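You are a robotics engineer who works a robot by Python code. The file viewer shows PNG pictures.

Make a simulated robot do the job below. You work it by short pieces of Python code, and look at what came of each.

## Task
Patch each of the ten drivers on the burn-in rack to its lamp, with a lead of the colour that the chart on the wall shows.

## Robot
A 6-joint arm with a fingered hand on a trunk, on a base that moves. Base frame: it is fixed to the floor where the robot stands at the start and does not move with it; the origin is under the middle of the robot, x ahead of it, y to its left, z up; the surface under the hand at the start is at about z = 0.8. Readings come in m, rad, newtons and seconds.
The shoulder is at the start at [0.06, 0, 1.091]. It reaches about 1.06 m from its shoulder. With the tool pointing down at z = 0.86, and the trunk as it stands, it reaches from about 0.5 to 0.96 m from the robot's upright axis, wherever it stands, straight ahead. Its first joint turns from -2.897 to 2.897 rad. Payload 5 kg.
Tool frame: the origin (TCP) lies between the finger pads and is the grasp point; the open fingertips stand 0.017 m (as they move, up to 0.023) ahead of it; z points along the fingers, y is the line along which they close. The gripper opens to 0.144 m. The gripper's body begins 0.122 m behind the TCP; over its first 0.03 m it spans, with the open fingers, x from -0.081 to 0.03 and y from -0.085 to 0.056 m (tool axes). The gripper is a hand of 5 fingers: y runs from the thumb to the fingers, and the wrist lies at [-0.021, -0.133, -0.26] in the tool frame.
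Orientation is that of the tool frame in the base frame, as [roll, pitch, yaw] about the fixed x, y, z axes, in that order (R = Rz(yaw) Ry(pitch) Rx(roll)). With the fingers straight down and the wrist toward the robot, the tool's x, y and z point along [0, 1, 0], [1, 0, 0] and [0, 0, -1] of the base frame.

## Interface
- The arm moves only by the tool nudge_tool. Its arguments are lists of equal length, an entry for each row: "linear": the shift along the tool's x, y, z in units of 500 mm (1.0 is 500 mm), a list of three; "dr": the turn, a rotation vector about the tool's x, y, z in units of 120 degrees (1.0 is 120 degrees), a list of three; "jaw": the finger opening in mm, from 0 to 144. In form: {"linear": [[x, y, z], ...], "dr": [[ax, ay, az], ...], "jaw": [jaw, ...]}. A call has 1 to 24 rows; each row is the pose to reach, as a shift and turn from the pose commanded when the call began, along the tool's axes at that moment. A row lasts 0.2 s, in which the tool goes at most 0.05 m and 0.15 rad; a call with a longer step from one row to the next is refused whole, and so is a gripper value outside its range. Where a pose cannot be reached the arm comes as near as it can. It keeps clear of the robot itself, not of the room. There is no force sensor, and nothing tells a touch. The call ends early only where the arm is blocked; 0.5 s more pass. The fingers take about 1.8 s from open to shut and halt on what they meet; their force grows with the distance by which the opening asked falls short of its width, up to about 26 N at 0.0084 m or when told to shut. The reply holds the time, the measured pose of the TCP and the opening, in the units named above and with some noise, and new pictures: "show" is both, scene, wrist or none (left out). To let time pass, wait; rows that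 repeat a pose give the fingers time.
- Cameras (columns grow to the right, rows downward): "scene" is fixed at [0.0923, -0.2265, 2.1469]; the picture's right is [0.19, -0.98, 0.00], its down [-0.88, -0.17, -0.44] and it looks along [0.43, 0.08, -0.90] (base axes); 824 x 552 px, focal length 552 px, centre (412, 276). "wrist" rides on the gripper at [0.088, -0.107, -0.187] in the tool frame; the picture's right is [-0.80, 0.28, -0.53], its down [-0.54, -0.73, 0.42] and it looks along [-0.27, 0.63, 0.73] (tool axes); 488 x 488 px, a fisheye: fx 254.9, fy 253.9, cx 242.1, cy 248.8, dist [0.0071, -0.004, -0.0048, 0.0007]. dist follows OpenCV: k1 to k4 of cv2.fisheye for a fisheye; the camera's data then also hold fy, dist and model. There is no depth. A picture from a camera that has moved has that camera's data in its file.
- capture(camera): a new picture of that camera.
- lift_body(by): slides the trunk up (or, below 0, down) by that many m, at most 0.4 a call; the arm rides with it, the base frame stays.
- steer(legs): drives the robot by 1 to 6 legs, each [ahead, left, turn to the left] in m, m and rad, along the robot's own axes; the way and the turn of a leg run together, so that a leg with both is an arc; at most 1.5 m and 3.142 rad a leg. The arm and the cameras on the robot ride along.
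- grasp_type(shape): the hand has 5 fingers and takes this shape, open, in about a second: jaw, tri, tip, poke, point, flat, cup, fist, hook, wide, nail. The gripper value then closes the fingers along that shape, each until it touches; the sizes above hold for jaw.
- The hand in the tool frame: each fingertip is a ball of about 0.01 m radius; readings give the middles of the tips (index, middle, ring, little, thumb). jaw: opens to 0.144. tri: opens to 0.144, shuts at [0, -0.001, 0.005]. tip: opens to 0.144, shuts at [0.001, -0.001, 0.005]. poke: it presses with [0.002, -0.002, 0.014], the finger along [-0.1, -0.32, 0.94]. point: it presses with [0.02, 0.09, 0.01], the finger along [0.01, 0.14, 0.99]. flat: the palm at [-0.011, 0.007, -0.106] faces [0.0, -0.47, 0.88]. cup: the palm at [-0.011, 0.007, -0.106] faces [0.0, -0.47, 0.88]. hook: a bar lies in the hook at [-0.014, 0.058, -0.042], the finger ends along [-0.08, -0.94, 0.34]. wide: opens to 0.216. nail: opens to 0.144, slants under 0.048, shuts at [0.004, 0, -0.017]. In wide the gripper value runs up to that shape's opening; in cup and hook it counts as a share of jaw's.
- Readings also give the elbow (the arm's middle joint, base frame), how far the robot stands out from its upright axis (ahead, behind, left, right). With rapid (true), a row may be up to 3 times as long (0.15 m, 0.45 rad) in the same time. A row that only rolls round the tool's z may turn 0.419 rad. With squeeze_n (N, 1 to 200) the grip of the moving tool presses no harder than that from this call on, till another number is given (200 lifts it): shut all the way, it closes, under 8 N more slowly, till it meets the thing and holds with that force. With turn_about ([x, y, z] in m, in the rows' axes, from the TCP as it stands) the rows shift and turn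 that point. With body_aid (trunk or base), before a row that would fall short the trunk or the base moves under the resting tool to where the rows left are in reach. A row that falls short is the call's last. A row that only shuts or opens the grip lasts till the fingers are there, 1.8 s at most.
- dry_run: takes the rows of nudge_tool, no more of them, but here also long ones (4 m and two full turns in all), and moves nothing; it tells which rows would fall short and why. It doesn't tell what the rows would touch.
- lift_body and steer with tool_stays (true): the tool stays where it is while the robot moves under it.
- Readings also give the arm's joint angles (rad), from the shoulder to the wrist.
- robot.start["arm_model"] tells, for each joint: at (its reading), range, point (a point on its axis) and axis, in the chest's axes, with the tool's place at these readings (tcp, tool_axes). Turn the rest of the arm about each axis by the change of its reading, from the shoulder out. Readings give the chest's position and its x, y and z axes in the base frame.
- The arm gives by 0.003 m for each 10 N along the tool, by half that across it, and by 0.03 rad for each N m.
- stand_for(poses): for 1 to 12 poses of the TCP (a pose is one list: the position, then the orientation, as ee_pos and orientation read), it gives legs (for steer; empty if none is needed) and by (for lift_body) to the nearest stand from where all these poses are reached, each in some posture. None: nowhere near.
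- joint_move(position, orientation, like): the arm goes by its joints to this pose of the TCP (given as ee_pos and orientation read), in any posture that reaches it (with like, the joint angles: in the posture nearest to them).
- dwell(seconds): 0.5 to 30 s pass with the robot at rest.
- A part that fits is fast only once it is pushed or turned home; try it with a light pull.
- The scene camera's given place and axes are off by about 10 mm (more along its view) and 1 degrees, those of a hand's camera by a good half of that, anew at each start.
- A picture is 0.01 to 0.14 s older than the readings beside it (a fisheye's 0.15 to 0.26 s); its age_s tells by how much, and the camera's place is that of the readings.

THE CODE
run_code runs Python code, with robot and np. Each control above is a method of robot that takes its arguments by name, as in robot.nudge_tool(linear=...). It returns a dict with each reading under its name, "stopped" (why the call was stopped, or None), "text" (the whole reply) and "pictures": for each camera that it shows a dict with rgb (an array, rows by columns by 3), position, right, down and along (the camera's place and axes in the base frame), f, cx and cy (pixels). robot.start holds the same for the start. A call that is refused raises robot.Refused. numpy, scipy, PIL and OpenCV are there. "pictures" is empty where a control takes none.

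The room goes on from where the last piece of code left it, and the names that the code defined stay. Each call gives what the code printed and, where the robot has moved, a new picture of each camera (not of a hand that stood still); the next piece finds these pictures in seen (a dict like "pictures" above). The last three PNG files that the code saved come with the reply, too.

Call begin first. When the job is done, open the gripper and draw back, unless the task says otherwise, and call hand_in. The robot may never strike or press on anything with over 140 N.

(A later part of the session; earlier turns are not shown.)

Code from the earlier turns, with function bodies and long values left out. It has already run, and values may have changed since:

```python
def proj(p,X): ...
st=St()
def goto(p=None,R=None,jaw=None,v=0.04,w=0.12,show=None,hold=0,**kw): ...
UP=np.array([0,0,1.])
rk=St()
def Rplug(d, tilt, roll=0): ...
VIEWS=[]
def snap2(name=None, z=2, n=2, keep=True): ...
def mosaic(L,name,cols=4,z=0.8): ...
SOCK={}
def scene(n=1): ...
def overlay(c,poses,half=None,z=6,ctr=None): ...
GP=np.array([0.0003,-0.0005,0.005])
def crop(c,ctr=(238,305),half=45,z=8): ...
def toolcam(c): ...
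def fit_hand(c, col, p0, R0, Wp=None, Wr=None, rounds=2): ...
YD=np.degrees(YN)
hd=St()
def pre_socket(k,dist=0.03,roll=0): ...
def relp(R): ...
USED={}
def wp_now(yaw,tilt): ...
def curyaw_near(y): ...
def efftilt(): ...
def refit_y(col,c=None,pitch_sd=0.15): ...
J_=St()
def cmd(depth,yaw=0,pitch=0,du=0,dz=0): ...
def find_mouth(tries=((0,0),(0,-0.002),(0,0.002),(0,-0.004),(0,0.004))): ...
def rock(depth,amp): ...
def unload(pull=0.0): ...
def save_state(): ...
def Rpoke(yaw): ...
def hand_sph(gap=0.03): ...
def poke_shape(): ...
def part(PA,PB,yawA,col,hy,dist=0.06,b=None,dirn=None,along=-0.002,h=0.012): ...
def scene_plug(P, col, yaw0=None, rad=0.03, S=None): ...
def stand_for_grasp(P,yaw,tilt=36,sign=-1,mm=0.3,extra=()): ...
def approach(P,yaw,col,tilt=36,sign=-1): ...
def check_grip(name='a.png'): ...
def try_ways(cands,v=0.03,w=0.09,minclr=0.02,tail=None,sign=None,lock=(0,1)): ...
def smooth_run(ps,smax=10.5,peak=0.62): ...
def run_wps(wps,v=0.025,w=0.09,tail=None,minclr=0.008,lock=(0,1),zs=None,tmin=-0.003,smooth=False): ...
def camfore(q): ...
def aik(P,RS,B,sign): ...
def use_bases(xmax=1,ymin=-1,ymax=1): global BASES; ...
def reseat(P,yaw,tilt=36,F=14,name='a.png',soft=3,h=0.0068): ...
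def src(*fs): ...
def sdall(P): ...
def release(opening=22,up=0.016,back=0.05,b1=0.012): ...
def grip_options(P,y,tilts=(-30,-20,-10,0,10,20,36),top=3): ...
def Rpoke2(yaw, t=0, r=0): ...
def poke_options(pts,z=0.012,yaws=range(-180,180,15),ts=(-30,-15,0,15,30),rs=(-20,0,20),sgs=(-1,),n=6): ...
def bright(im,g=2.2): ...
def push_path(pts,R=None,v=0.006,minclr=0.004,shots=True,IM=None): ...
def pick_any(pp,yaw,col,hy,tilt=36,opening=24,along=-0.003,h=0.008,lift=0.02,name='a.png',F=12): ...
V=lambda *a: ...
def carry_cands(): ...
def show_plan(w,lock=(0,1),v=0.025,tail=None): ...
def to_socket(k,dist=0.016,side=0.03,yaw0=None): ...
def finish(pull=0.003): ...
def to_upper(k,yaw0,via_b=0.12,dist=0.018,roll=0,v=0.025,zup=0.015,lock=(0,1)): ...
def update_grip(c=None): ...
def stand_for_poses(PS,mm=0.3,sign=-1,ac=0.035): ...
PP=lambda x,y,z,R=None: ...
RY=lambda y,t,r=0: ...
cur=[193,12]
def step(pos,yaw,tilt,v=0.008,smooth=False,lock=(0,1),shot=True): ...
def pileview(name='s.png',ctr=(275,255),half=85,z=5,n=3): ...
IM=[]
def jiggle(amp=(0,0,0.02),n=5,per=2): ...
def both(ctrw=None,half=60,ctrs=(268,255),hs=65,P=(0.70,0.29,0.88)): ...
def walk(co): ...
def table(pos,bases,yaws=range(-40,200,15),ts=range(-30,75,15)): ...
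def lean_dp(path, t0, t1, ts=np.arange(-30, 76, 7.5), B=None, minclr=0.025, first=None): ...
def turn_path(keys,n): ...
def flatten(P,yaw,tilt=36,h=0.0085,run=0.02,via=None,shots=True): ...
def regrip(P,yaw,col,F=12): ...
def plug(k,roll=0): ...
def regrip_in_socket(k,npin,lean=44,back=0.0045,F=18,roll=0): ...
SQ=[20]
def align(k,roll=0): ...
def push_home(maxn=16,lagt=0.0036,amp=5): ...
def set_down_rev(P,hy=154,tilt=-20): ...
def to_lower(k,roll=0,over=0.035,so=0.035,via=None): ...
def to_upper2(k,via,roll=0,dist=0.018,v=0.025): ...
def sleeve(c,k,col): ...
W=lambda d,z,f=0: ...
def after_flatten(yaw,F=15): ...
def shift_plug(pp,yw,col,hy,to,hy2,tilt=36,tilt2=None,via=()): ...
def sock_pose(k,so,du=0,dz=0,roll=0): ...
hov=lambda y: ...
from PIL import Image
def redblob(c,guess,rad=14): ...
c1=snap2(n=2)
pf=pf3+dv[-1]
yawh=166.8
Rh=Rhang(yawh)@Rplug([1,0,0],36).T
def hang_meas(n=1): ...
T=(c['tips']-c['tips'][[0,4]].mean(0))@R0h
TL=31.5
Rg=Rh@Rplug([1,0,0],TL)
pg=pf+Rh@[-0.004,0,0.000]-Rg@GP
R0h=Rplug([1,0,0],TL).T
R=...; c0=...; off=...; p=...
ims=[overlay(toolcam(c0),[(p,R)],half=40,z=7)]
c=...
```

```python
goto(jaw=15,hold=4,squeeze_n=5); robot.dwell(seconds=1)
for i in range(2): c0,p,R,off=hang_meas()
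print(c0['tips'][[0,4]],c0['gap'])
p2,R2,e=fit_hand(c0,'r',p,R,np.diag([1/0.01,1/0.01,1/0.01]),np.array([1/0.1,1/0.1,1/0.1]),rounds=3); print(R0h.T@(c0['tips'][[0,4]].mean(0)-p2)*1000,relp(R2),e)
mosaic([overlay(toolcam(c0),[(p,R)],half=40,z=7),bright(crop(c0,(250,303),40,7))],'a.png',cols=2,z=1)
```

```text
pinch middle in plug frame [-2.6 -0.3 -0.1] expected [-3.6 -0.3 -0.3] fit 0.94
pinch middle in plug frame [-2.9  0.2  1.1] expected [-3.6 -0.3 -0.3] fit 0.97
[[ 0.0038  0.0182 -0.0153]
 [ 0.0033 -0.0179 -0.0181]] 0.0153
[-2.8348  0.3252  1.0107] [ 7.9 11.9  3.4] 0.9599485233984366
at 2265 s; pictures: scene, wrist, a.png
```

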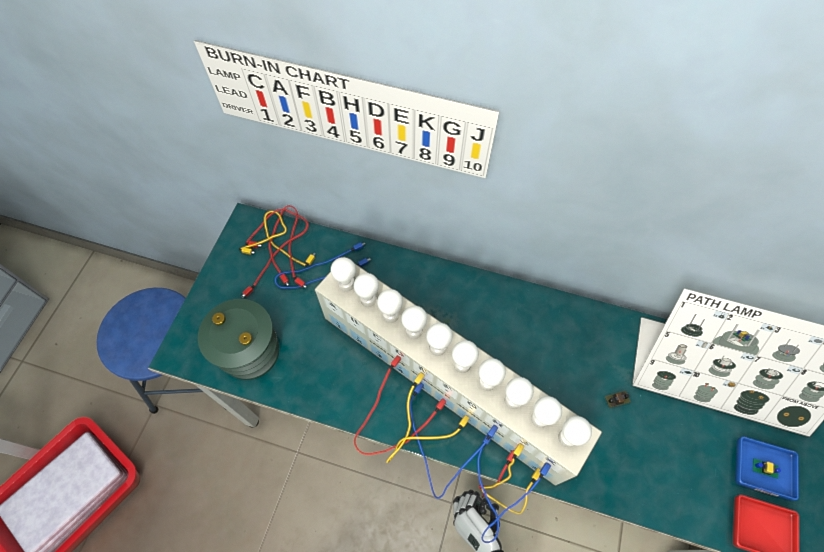

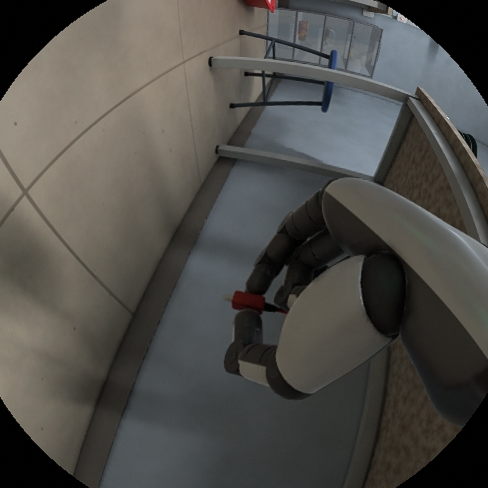

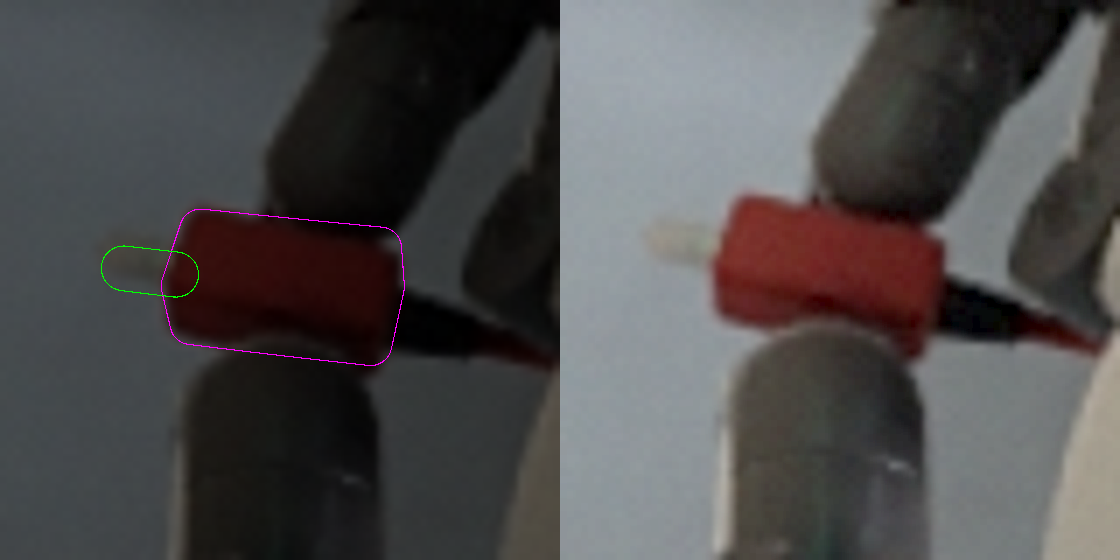

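```python
r=goto(jaw=0,hold=8,squeeze_n=5); print(r['finger_gap']); ims=[]
if r['finger_gap']>0.008:
    r=goto(jaw=0,hold=4,squeeze_n=14); print(r['finger_gap'])
    hd.col='r'; hd.tilt=TL; hd.R=R0h.copy(); hd.p=np.array([0.0033,-0.0025,-0.017])+hd.R@[0.004,0,-0.003]
    c=refit_y('r'); ims.append(overlay(toolcam(c),[(hd.p,hd.R)],half=40,z=7))
else: c=snap2()
mosaic(ims+[bright(crop(c,(250,303),40,7))],'a.png',cols=2,z=1)
```

```text
0.0077
at 2272 s; pictures: scene, wrist, a.png
```

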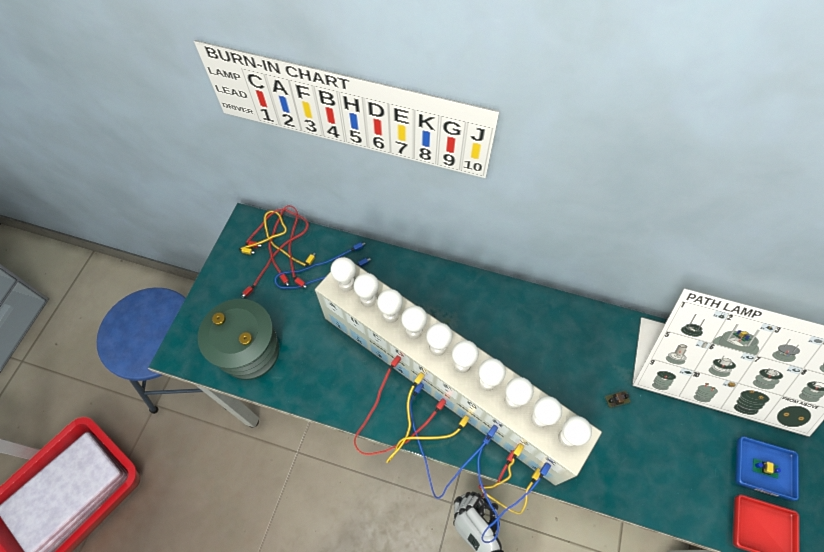

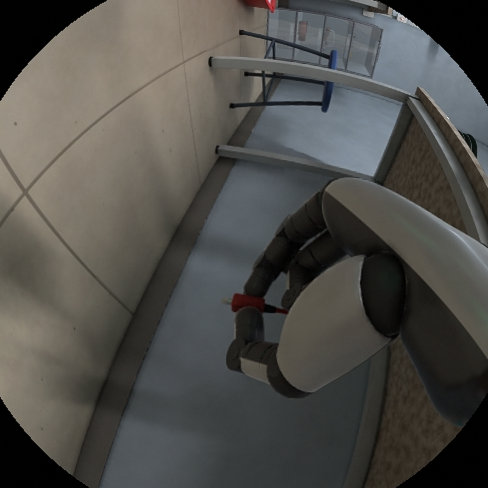

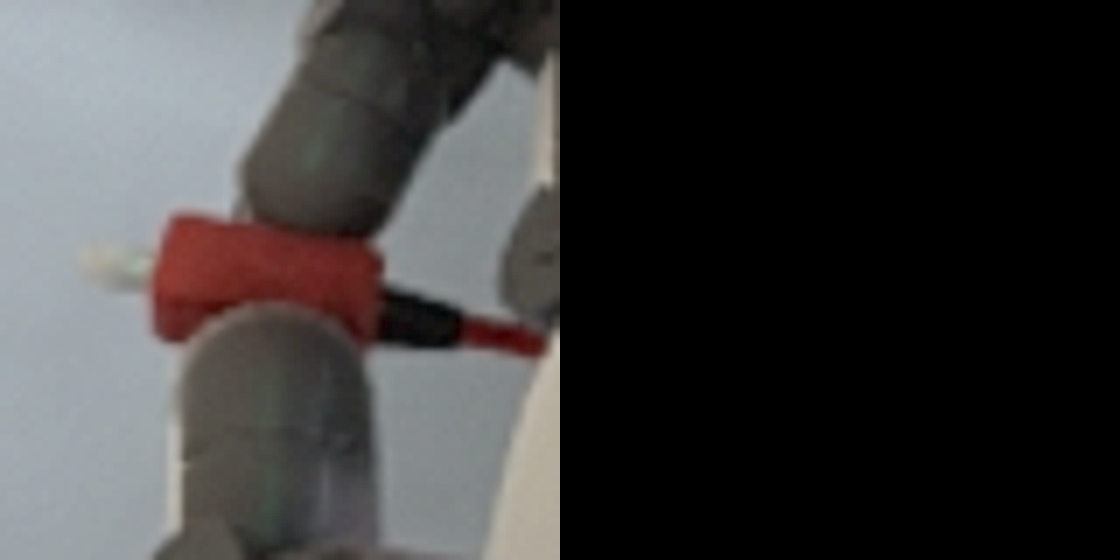

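```python
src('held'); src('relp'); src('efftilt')
hd.col='r'; hd.tilt=TL; hd.R=R0h.copy(); hd.p=np.array([0.0033,-0.0025,-0.017])+hd.R@[0.004,0,-0.003]
c=refit_y('r'); print(c['gap'],c['tips'][[0,4]])
ims=[overlay(toolcam(c),[(hd.p,hd.R)],half=40,z=7)]
prev=[v for v in VIEWS if 'plug' in v][-1]; print(prev['gap'],prev['tips'][[0,4]],prev['plug'][0],prev['plug'][1].T@(prev['tips'][0]-prev['plug'][0]),prev['plug'][1].T@(prev['tips'][4]-prev['plug'][0]))
mosaic(ims+[bright(crop(prev,(250,303),40,7))],'a.png',cols=2,z=1)
```

```text
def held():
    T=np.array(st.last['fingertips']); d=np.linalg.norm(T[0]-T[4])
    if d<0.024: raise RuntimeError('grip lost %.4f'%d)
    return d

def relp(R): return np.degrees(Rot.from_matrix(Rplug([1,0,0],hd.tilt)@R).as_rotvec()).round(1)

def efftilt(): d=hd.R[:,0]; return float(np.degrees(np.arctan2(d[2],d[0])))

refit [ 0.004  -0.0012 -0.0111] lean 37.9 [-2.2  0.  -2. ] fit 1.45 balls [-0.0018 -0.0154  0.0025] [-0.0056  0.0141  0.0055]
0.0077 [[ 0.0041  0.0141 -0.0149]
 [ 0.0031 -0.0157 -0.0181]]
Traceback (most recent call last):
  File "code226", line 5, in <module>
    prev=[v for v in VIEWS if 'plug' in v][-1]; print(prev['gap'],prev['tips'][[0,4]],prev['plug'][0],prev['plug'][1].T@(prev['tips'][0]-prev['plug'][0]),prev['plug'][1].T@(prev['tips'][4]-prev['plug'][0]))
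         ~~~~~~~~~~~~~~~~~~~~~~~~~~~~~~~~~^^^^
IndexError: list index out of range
at 2273 s; pictures: scene, wrist
```

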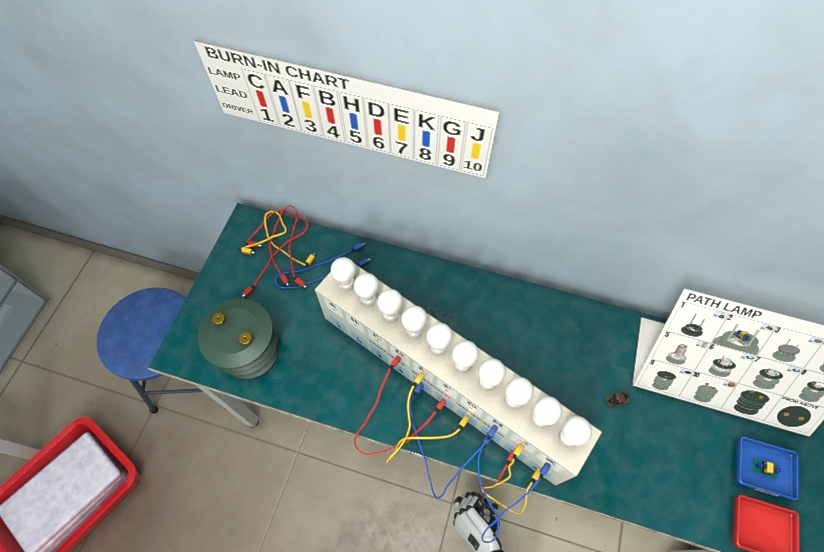

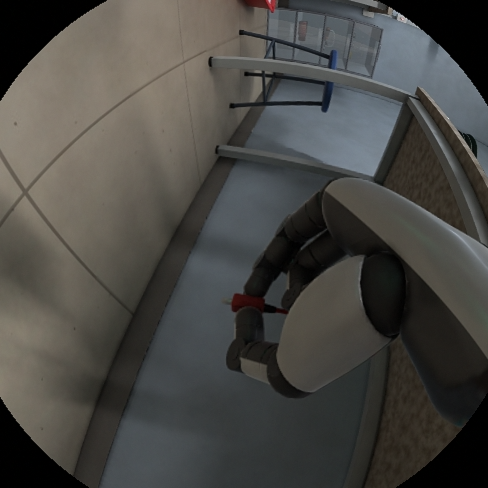

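```python
prev=J_.c; print(prev['gap'],prev['tips'][[0,4]],prev['plug'][0],prev['plug'][1].T@(prev['tips'][0]-prev['plug'][0]),prev['plug'][1].T@(prev['tips'][4]-prev['plug'][0]))
print([round(v['gap'],4) for v in VIEWS[-120:]])
mosaic(ims+[bright(crop(c,(250,303),40,7)),bright(crop(prev,(250,303),40,7))],'a.png',cols=3,z=1)
```

```text
0.0058 [[ 0.0038  0.0121 -0.0153]
 [ 0.0011 -0.0161 -0.0177]] [ 0.0021 -0.0017 -0.0127] [-0.0016 -0.0135  0.004 ] [-0.0019  0.0149  0.0025]
[0.0084, 0.0083, 0.0083, 0.0076, 0.0076, 0.0076, 0.0076, 0.0076, 0.0076, 0.0076, 0.0076, 0.0077, 0.0077, 0.0077, 0.0077, 0.0077, 0.0076, 0.0076, 0.0073, 0.0082, 0.0082, 0.0076, 0.0239, 0.024, 0.0079, 0.0078, 0.0071, 0.023, 0.023, 0.0098, 0.0089, 0.0068, 0.005, 0.004, 0.0066, 0.0065, 0.0217, 0.0067, 0.0224, 0.0224, 0.0, 0.0, 0.0249, 0.009, 0.0081, 0.0073, 0.0073, 0.0073, 0.0074, 0.0086, 0.0238, 0.0238, 0.0087, 0.0076, 0.0078, 0.0211, 0.0211, 0.0211, 0.0097, 0.0081, 0.0074, 0.0228, 0.0, 0.0, 0.0259, 0.0095, 0.008, 0.0081, 0.008, 0.0087, 0.0087, 0.0093, 0.0093, 0.0077, 0.0237, 0.0237, 0.0085, 0.0074, 0.0064, 0.0227, 0.0227, 0.0254, 0.0254, 0.0085, 0.0067, 0.0061, 0.0061, 0.023, 0.023, 0.023, 0.023, 0.023, 0.023, 0.023, 0.0233, 0.0233, 0.0018, 0.0238, 0.0238, 0.0238, 0.0238, 0.0238, 0.0238, 0.0238, 0.0238, 0.0238, 0.0238, 0.0238, 0.0238, 0.0238, 0.0238, 0.0238, 0.0238, 0.0238, 0.0238, 0.0238, 0.0153, 0.0153, 0.0077, 0.0077]
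at 2273 s; pictures: a.png
```

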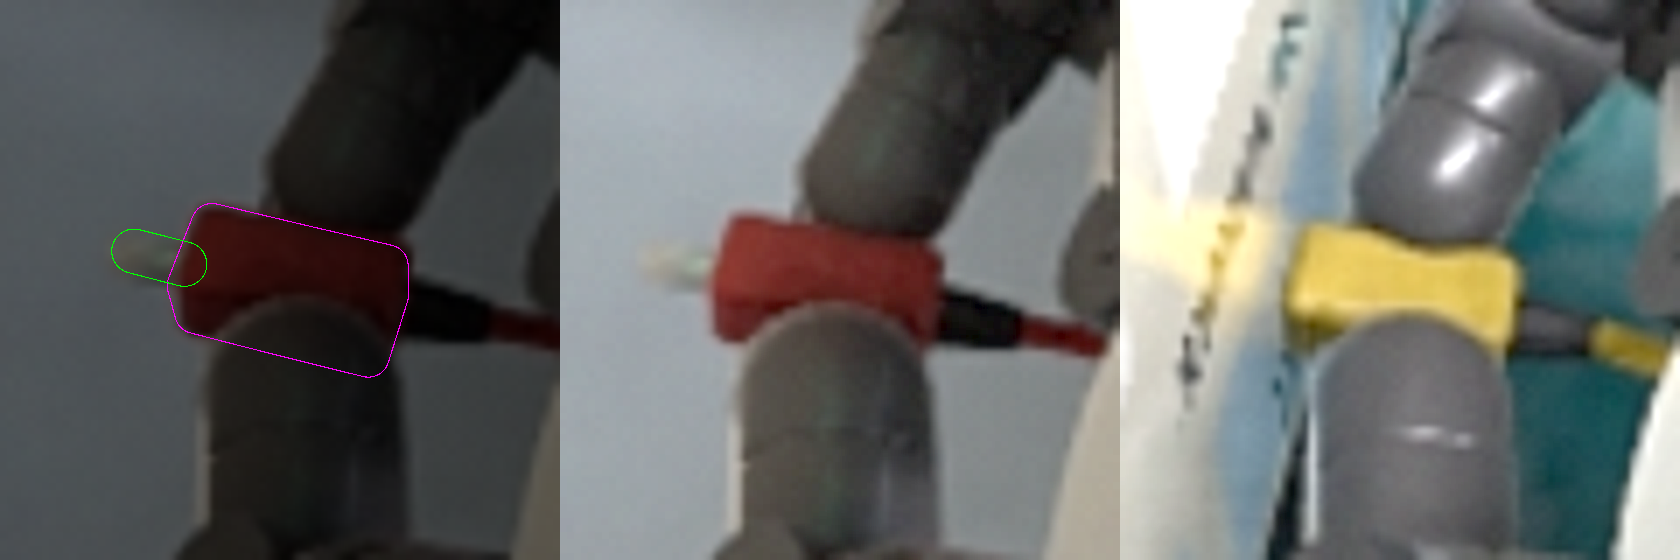

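```python
ims=[]
for F in (12,20):
    r=goto(jaw=0,hold=5,squeeze_n=F); c=refit_y('r'); print(F,c['gap']); ims.append(bright(crop(c,(250,303),40,7)))
r=goto(jaw=0,hold=3,squeeze_n=14)
mosaic(ims+[overlay(toolcam(c),[(hd.p,hd.R)],half=40,z=7)],'a.png',cols=3,z=1)
```

```text
refit [ 0.0055 -0.0017 -0.0151] lean 49.9 [1.2 0.  1.3] fit 1.43 balls [-0.0023 -0.0144  0.0008] [-0.0038  0.0126 -0.0004]
12 0.0079
refit [ 0.0093 -0.0018 -0.0197] lean 74.7 [-5.3 -0.4  8.2] fit 1.14 balls [ 0.0005 -0.0143 -0.0048] [ 0.0015  0.0129 -0.0056]
20 0.0067
at 2279 s; pictures: scene, wrist, a.png
```

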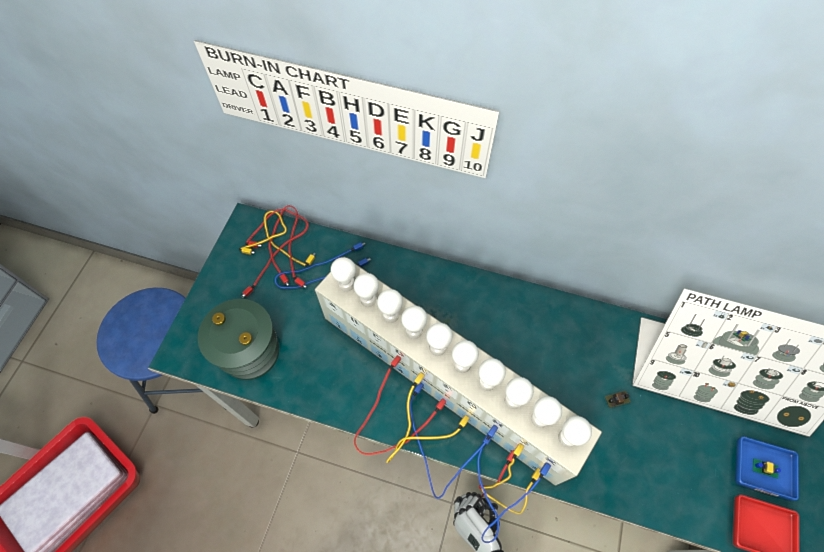

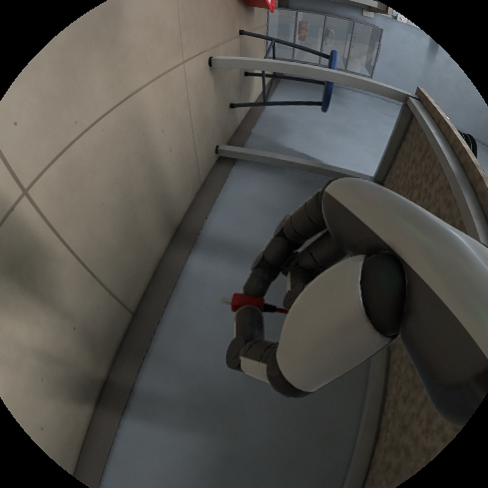

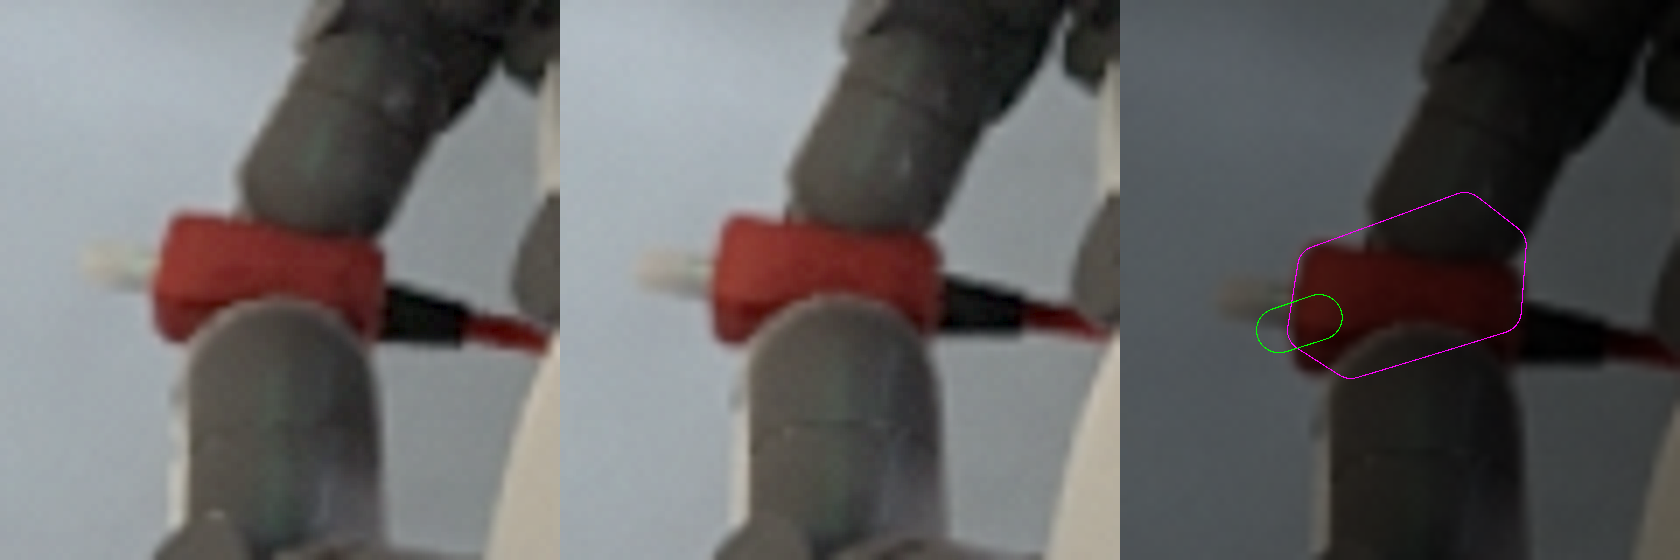

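```python
hd.tilt=37; hd.R=Rplug([1,0,0],37).T; hd.p=np.array([0.003,-0.002,-0.0125])
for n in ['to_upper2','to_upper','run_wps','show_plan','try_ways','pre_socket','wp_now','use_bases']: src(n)
print(SOCK['9'],SOCK['G'],st.p,cur)
for p in [(0.09,-0.36,0.56),(0.05,-0.33,0.72),(0.10,-0.32,0.95),(0.2,-0.25,1.0)]: print(p,np.linalg.norm(V(*p)-(SOCK['9']-rk.n*0.04)))
```

```text
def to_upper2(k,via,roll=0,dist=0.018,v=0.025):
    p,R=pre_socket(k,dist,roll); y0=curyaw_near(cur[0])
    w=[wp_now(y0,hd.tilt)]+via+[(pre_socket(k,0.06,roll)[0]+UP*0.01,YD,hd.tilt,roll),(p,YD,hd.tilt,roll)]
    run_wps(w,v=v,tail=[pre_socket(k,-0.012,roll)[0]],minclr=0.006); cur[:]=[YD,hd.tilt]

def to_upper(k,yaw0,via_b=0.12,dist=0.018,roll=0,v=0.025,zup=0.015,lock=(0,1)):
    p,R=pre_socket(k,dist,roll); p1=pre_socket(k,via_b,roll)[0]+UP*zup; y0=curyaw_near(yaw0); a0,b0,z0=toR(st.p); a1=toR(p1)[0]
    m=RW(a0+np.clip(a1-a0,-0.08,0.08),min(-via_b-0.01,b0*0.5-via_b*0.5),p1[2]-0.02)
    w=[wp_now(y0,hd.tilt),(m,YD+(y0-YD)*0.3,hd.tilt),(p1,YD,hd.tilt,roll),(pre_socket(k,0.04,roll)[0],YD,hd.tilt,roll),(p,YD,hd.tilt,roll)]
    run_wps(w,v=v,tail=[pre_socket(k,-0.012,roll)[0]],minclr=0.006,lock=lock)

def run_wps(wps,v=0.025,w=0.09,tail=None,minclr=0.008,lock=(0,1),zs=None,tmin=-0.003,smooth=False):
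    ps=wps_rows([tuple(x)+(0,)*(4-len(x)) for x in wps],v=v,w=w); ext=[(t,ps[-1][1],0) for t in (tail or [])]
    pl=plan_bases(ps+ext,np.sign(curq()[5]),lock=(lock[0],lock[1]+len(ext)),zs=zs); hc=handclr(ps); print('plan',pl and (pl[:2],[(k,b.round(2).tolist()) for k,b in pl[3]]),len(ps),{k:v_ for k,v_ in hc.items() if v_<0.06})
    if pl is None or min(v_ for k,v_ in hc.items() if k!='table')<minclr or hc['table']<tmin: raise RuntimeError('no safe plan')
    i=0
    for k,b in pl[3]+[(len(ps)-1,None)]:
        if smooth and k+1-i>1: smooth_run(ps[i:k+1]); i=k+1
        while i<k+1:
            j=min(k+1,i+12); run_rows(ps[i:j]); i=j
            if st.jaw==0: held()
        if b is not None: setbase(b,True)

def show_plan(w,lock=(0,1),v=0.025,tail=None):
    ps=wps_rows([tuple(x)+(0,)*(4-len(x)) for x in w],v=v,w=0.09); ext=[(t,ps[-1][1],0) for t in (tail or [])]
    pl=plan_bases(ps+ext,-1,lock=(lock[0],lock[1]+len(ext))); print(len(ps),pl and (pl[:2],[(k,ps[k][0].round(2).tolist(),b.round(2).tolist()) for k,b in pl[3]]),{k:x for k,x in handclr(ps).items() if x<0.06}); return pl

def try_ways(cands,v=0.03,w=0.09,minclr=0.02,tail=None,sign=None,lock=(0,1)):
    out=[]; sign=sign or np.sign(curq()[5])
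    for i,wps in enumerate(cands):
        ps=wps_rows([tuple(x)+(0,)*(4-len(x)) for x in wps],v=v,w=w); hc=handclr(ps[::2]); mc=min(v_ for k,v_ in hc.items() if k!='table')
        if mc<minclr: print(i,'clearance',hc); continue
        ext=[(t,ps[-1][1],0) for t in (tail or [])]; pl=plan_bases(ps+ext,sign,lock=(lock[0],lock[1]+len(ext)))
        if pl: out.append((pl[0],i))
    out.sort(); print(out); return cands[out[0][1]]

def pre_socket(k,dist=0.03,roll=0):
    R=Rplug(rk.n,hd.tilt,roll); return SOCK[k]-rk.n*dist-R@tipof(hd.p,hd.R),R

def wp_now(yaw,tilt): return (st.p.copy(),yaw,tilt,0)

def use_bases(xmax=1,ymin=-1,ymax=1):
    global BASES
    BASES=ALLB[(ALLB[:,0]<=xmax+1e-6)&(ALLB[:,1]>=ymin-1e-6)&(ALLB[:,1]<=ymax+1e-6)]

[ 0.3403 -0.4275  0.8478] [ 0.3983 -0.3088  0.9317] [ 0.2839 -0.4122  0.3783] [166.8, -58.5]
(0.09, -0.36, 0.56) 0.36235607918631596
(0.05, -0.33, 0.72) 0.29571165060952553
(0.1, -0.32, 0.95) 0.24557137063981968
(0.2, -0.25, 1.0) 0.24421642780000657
at 2279 s; pictures: none, as the robot has not moved
```

```python
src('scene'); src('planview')
sc=scene(); im=sc['rgb']; Image.fromarray(im).crop((330,330,610,552)).resize((1400,1110),Image.BICUBIC).save('a.png')
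for k in ['G','H','9','8']: print(k,proj(sc,SOCK[k]))
```

```text
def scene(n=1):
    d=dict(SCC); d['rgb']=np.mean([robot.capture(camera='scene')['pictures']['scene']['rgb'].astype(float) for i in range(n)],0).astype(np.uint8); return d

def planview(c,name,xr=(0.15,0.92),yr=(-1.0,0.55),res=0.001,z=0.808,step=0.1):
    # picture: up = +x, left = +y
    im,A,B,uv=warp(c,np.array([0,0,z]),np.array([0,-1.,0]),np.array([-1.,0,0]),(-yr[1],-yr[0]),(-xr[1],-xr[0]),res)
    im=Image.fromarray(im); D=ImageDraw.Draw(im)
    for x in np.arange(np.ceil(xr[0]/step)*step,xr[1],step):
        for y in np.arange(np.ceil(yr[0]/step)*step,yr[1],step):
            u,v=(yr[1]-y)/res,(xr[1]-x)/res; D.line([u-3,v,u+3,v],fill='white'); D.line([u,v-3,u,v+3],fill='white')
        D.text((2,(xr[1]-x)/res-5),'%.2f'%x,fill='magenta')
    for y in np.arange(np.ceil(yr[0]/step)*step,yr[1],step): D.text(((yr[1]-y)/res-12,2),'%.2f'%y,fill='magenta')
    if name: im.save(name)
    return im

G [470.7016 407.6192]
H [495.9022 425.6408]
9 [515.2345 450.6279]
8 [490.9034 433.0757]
at 2279 s; pictures: a.png
```

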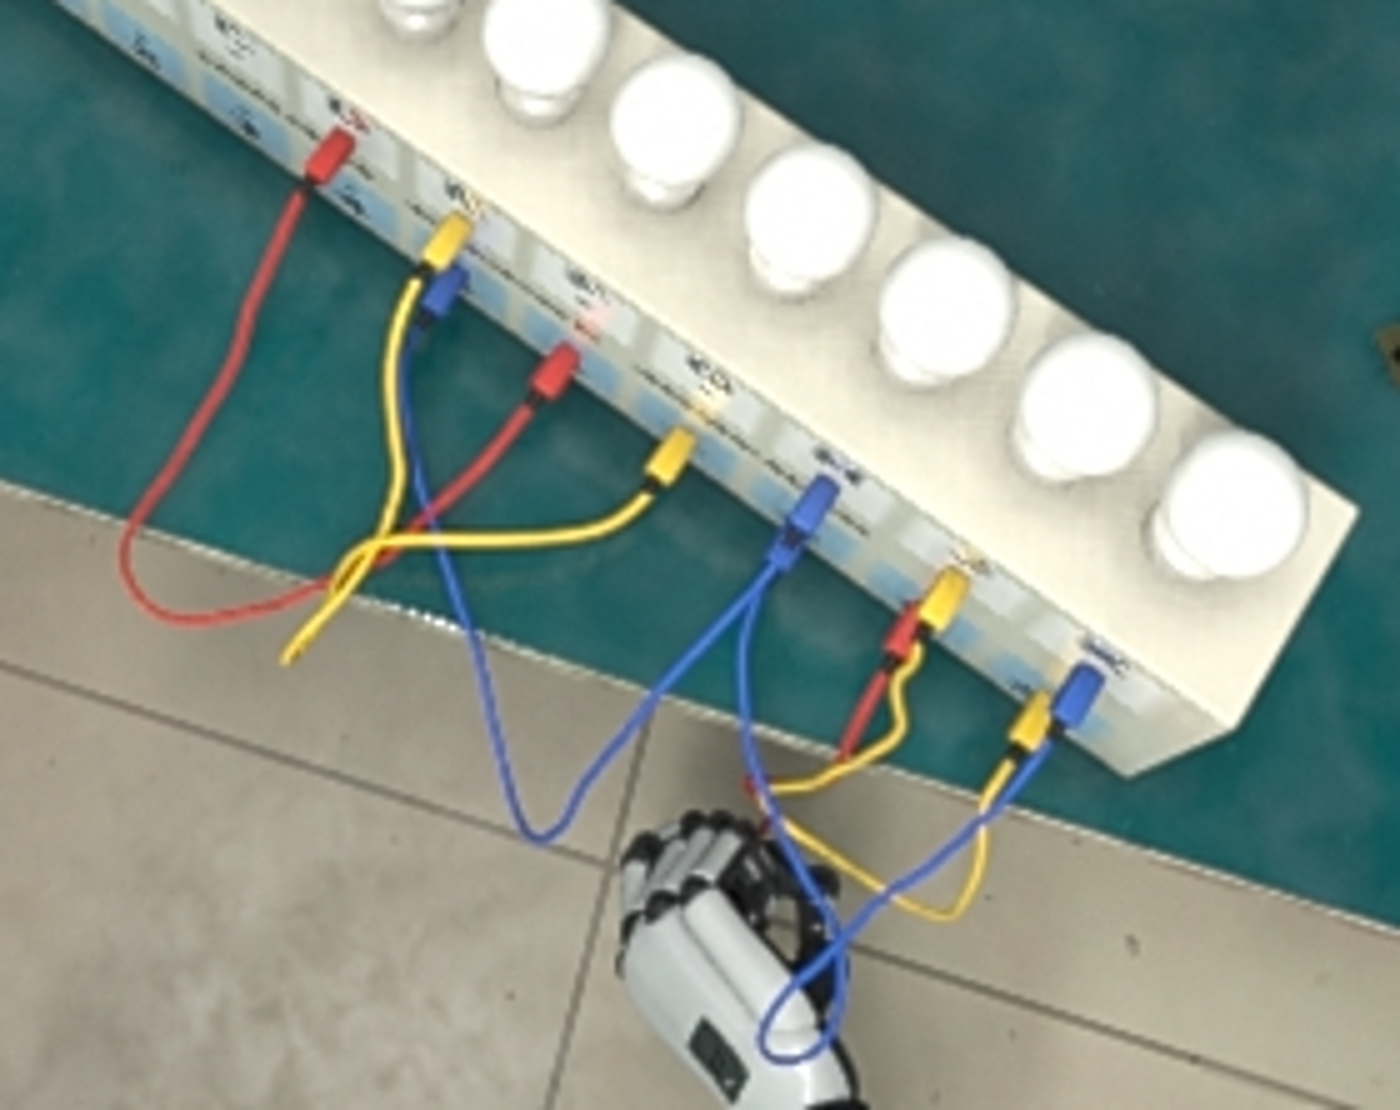

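```python
use_bases(xmax=-0.3)
pG=pre_socket('G',0.06)[0]; print(pG, pre_socket('G',0.12)[0])
keys=[(0.284+0.034,-0.412-0.008,0.378,166.8),(0.15,-0.37,0.48,160),(0.07,-0.33,0.60,130),(0.04,-0.31,0.74,80),(0.04,-0.29,0.88,30),(0.09,-0.26,1.0,-10),(0.20,-0.25,1.02,-26)]
path=turn_path(keys,19); mm,b,wp=lean_dp(path,-58.5,37,ts=np.arange(-58.5,60,7.4))
for p,y,t in wp: print(p.round(2),round(y),round(t), round(np.linalg.norm(p-(SOCK['9']-rk.n*0.04)),2))
pl=show_plan([wp_now(*cur)]+wp[1:])
```

```text
[ 0.3307 -0.278   0.9199] [ 0.2768 -0.2517  0.9199]
lean_dp margin 0.14 base [-0.5 -0.2  0.   1. ] [-58.5 -58.5 -58.5 -58.5 -58.5 -58.5 -58.5 -58.5 -51.1 -43.7 -28.9 -14.1   0.7  15.5  30.3  37.7  45.1  45.1  37.7]
[ 0.28 -0.41  0.38] 167 -58 0.47
[ 0.23 -0.39  0.41] 165 -58 0.44
[ 0.17 -0.38  0.45] 162 -58 0.42
[ 0.12 -0.36  0.48] 160 -58 0.42
[ 0.09 -0.34  0.52] 150 -58 0.4
[ 0.07 -0.32  0.56] 140 -58 0.38
[ 0.05 -0.3   0.6 ] 130 -58 0.37
[ 0.05 -0.29  0.65] 113 -58 0.35
[ 0.05 -0.28  0.69] 97 -51 0.33
[ 0.05 -0.28  0.74] 80 -44 0.31
[ 0.06 -0.27  0.79] 63 -29 0.29
[ 0.06 -0.27  0.83] 47 -14 0.28
[ 0.07 -0.27  0.88] 30 1 0.27
[ 0.09 -0.27  0.92] 17 15 0.27
[ 0.11 -0.27  0.96] 3 30 0.27
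[ 0.12 -0.27  1.  ] -10 38 0.28
[ 0.16 -0.27  1.01] -15 45 0.26
[ 0.2  -0.27  1.01] -21 45 0.24
[ 0.23 -0.27  1.02] -26 38 0.24
76 ((2.05, 0.3), [(10, [0.1, -0.35, 0.51], [-0.55, -0.15, 0.0, 1.16])]) {}
at 2279 s; pictures: none, as the robot has not moved
```

```python
IM.clear()
run_wps([wp_now(*cur)]+wp[1:13],v=0.02); cur[:]=[wp[12][1],wp[12][2]]; c=snap2(n=1); print(c['gap'],st.p)
```

```text
plan ((2.0, 0.2), [(8, [-0.6, -0.1, 0.0, 1.0])]) 56 {}
  tool moved by [ 0.0013 -0.0003 -0.0006] base [-0.5992 -0.1006  0.0016  1.0003]
0.0064 [ 0.0703 -0.2725  0.88  ]
at 2300 s; pictures: scene, wrist
```

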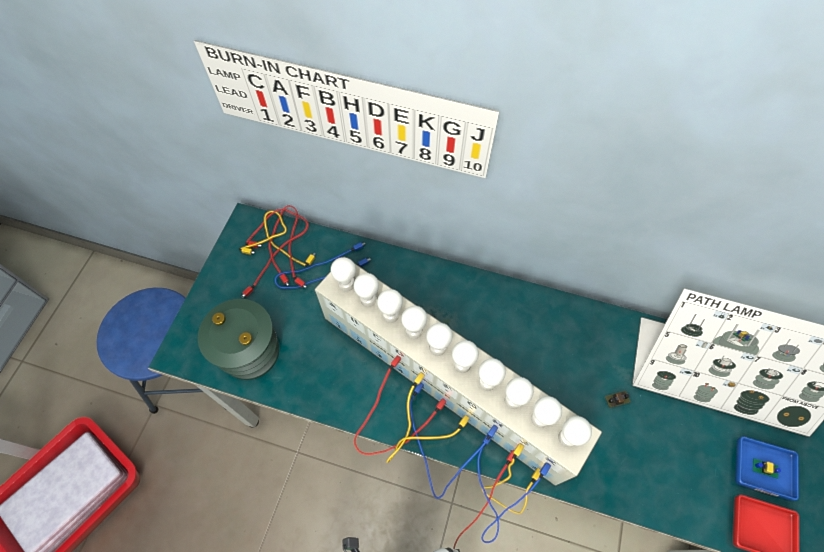

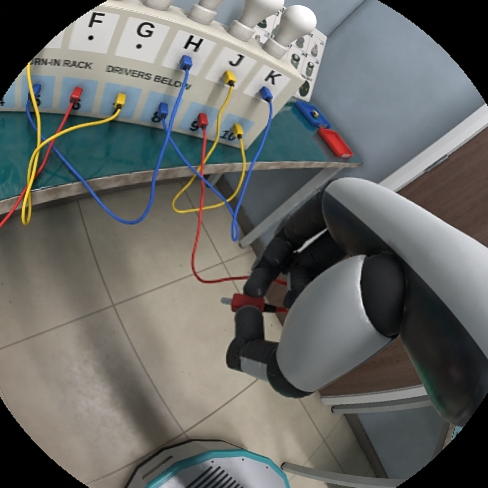

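```python
use_bases(xmax=-0.1)
c=refit_y('r',pitch_sd=0.08); im0=overlay(toolcam(c),[(hd.p,hd.R)],half=40,z=7)
t=hd.tilt
w=[wp_now(*cur)]+wp[13:-1]+[(V(0.25,-0.26,1.0),YD,t),(pre_socket('G',0.06)[0]+UP*0.015,YD,t),(pre_socket('G',0.02)[0],YD,t)]
pl=show_plan(w,tail=[pre_socket('G',-0.012)[0]])
mosaic([im0],'a.png',cols=1,z=1)
```

```text
refit [ 0.0043 -0.0011 -0.0114] lean 31.3 [-4.6 -0.1  2.5] fit 1.41 balls [-0.0017 -0.0153  0.0032] [-0.0043  0.0129  0.006 ]
33 ((2.04, 0.2), [(21, [0.2, -0.27, 1.01], [-0.4, -0.05, 0.0, 1.0])]) {'rack': 0.037, 'plugs': 0.018}
at 2301 s; pictures: scene, wrist, a.png
```

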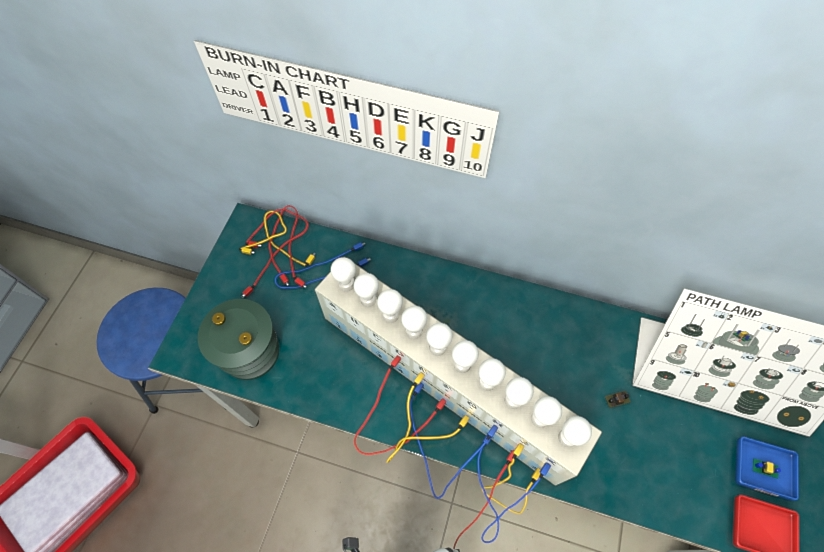

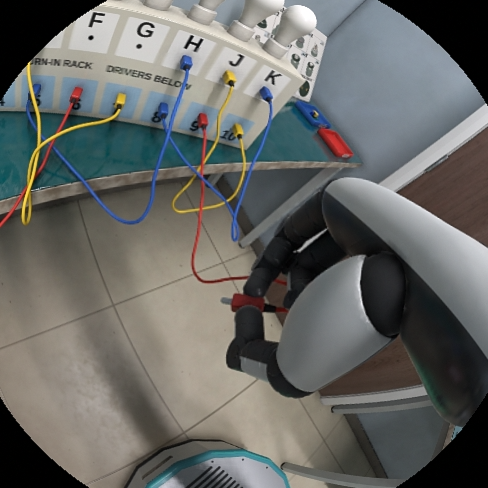

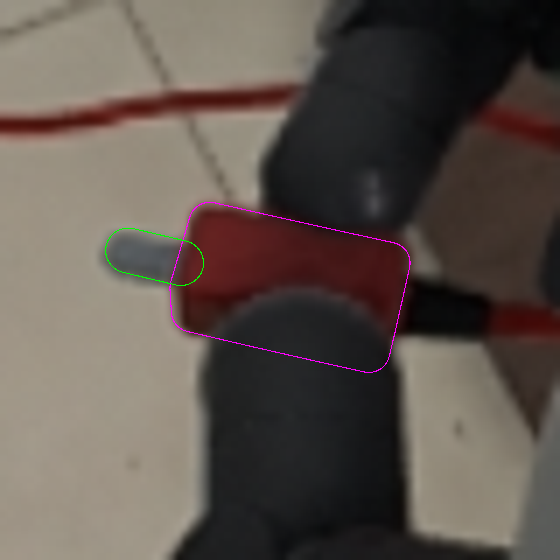

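```python
hd.tilt=35; hd.R=Rplug([1,0,0],35).T; hd.p=np.array([0.004,-0.0015,-0.012]); t=hd.tilt
w=[wp_now(*cur)]+wp[13:-1]+[(V(0.25,-0.26,1.0),YD,t),(pre_socket('G',0.06)[0]+UP*0.015,YD,t),(pre_socket('G',0.022)[0],YD,t)]
run_wps(w,v=0.02,tail=[pre_socket('G',-0.012)[0]],minclr=0.006); cur[:]=[YD,t]
c=refit_y('r',pitch_sd=0.1); mosaic([overlay(toolcam(c),[(hd.p,hd.R)],half=40,z=7),crop(c,(240,300),40,7)],'a.png',cols=2,z=1)
```

```text
plan ((1.97, 0.2), [(20, [-0.45, -0.05, 0.0, 1.0])]) 35 {'rack': 0.039, 'plugs': 0.019}
  tool moved by [0.0004 0.0012 0.0014] base [-0.4496 -0.0501  0.0001  0.9997]
refit [ 0.0047 -0.001  -0.0119] lean 31.4 [0.3 0.  3.7] fit 1.13 balls [-0.0021 -0.0148  0.0038] [-0.0041  0.0135  0.0041]
at 2315 s; pictures: scene, wrist, a.png
```

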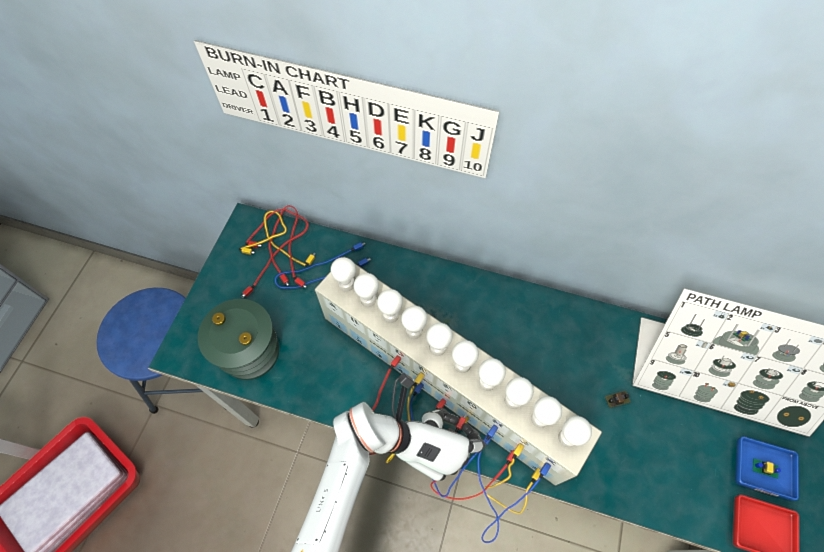

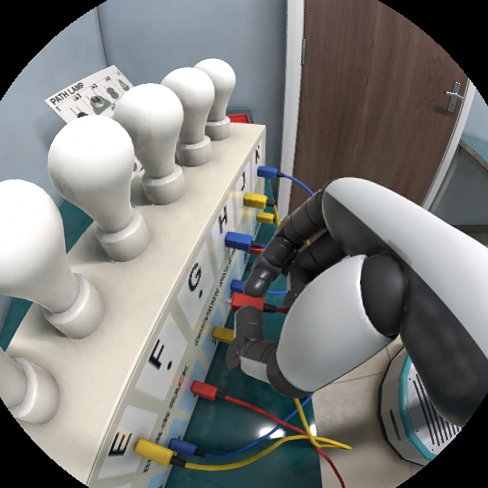

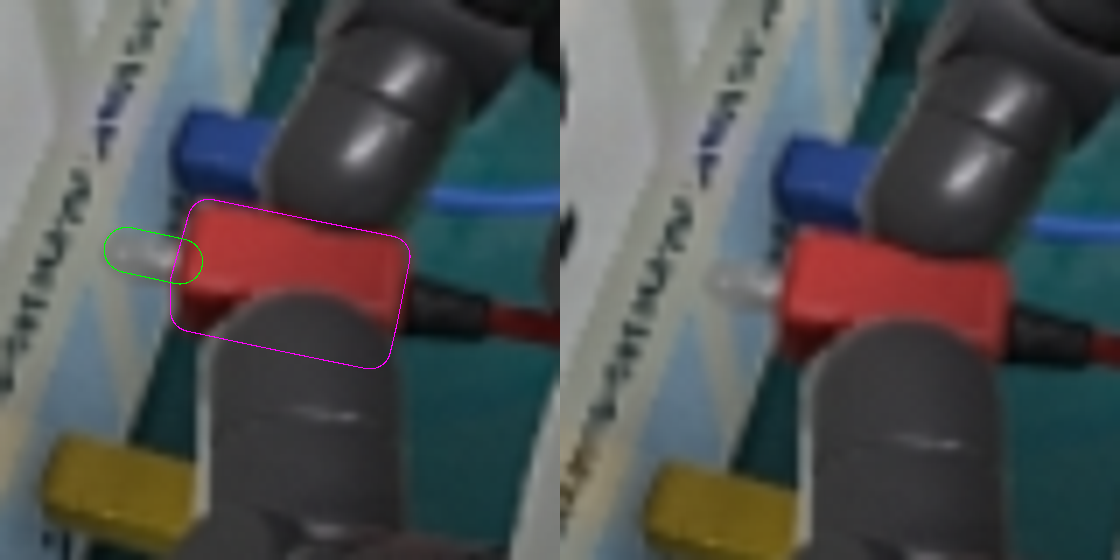

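```python
print(SQ); ok=plug('G'); print(ok, USED)
```

```text
[20]
grip: shift [ 0.1 -0.2 -0.1] turn [-0.4 -0.8  1.1] fit 1.13 lean 30.6
{'rack': 0.008, 'lamps': 0.034, 'plugs': 0.012}
G pin(u,n,z) [ -1.5 -21.2   1.3] yaw,pitch [-7.5  4.3] slip 0.1 fit 1.17 dots 2 lag 0.2
G pin(u,n,z) [ -1.7 -12.    0.4] yaw,pitch [-5.2 -0.3] slip -0.0 fit 1.07 dots 2 lag -0.5
few dots 1
G pin(u,n,z) [ 0.  -5.8 -0.3] yaw,pitch [-3.  -0.4] slip 0.3 fit 1.00 dots 0 lag -1.1
(0, 0) few dots 0
G pin(u,n,z) [ 0.5  0.1 -0.1] yaw,pitch [-0.  -0.2] slip -0.2 fit 0.92 dots 0 lag 0.9
mouth True
!! stopped None err [-0.0024  0.001   0.0004] [-0.0014 -0.0028 -0.0695]
t: 2324.3
ee_pos: [0.3828, -0.303, 0.9198]
orientation: [-3.141, -0.537, -0.646]
finger_gap: 0.0061
shape: nail
fingertips: [[0.0061, 0.013, -0.0149], [-0.0118, -0.0034, -0.0829], [-0.0344, -0.0065, -0.0934], [-0.0515, -0.0066, -0.0998], [0.0029, -0.0143, -0.0178]]
joint angles: [0.075, 1.025, 0.0, 0.682, 2.862, -1.756, -0.164]
elbow: [-0.0665, -0.0741, 1.152]
out of reach, approached as far as the arm can: row 6 (row 6: joint 4 at its end (1 is at the shoulder); short by 0.002 m and 0.07 rad)
joints allow a turn about the tool's z of: [0.0, -1.92]
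trunk travel left (down, up): [-0.409, 0.181]
robot x, y, heading: [-0.452, -0.0518, 0.004]
stands out: [0.902, 0.319, 0.319, 0.319]
chest position: [-0.4485, -0.0502, 0.9995]
chest axes: [[1.0, 0.0002, -0.0018], [-0.0002, 1.0, -0.0003], [0.0018, 0.0003, 1.0]]
Traceback (most recent call last):
  File "code135", line 2, in finish
    ok=push_home(); n=J_.c['off'][1]
  File "code174", line 14, in push_home
    rock(J_.depth,amp if n<0.0052 else 2.5); held()
    ~~~~^^^^^^^^^^^^^^^^^^^^^^^^^^^^^^^^^^^
  File "code79", line 30, in rock
    ps=[(*cmd(depth),0)]+[(*cmd(depth,amp*np.sin(t),amp*np.cos(t)),0) for t in np.linspace(0,2*np.pi,11)]+[(*cmd(depth),0)]*2; run_rows(ps)
                                                                                                                               ~~~~~~~~^^^^
  File "code3", line 32, in run_rows
    print('!! stopped',r['stopped'],'err',e,ea); print(r['text']); sync(r); raise RuntimeError('move fell short')
                                                                            ^^^^^^^^^^^^^^^^^^^^^^^^^^^^^^^^^^^^^
RuntimeError: move fell short
at 2324 s; pictures: scene, wrist
```

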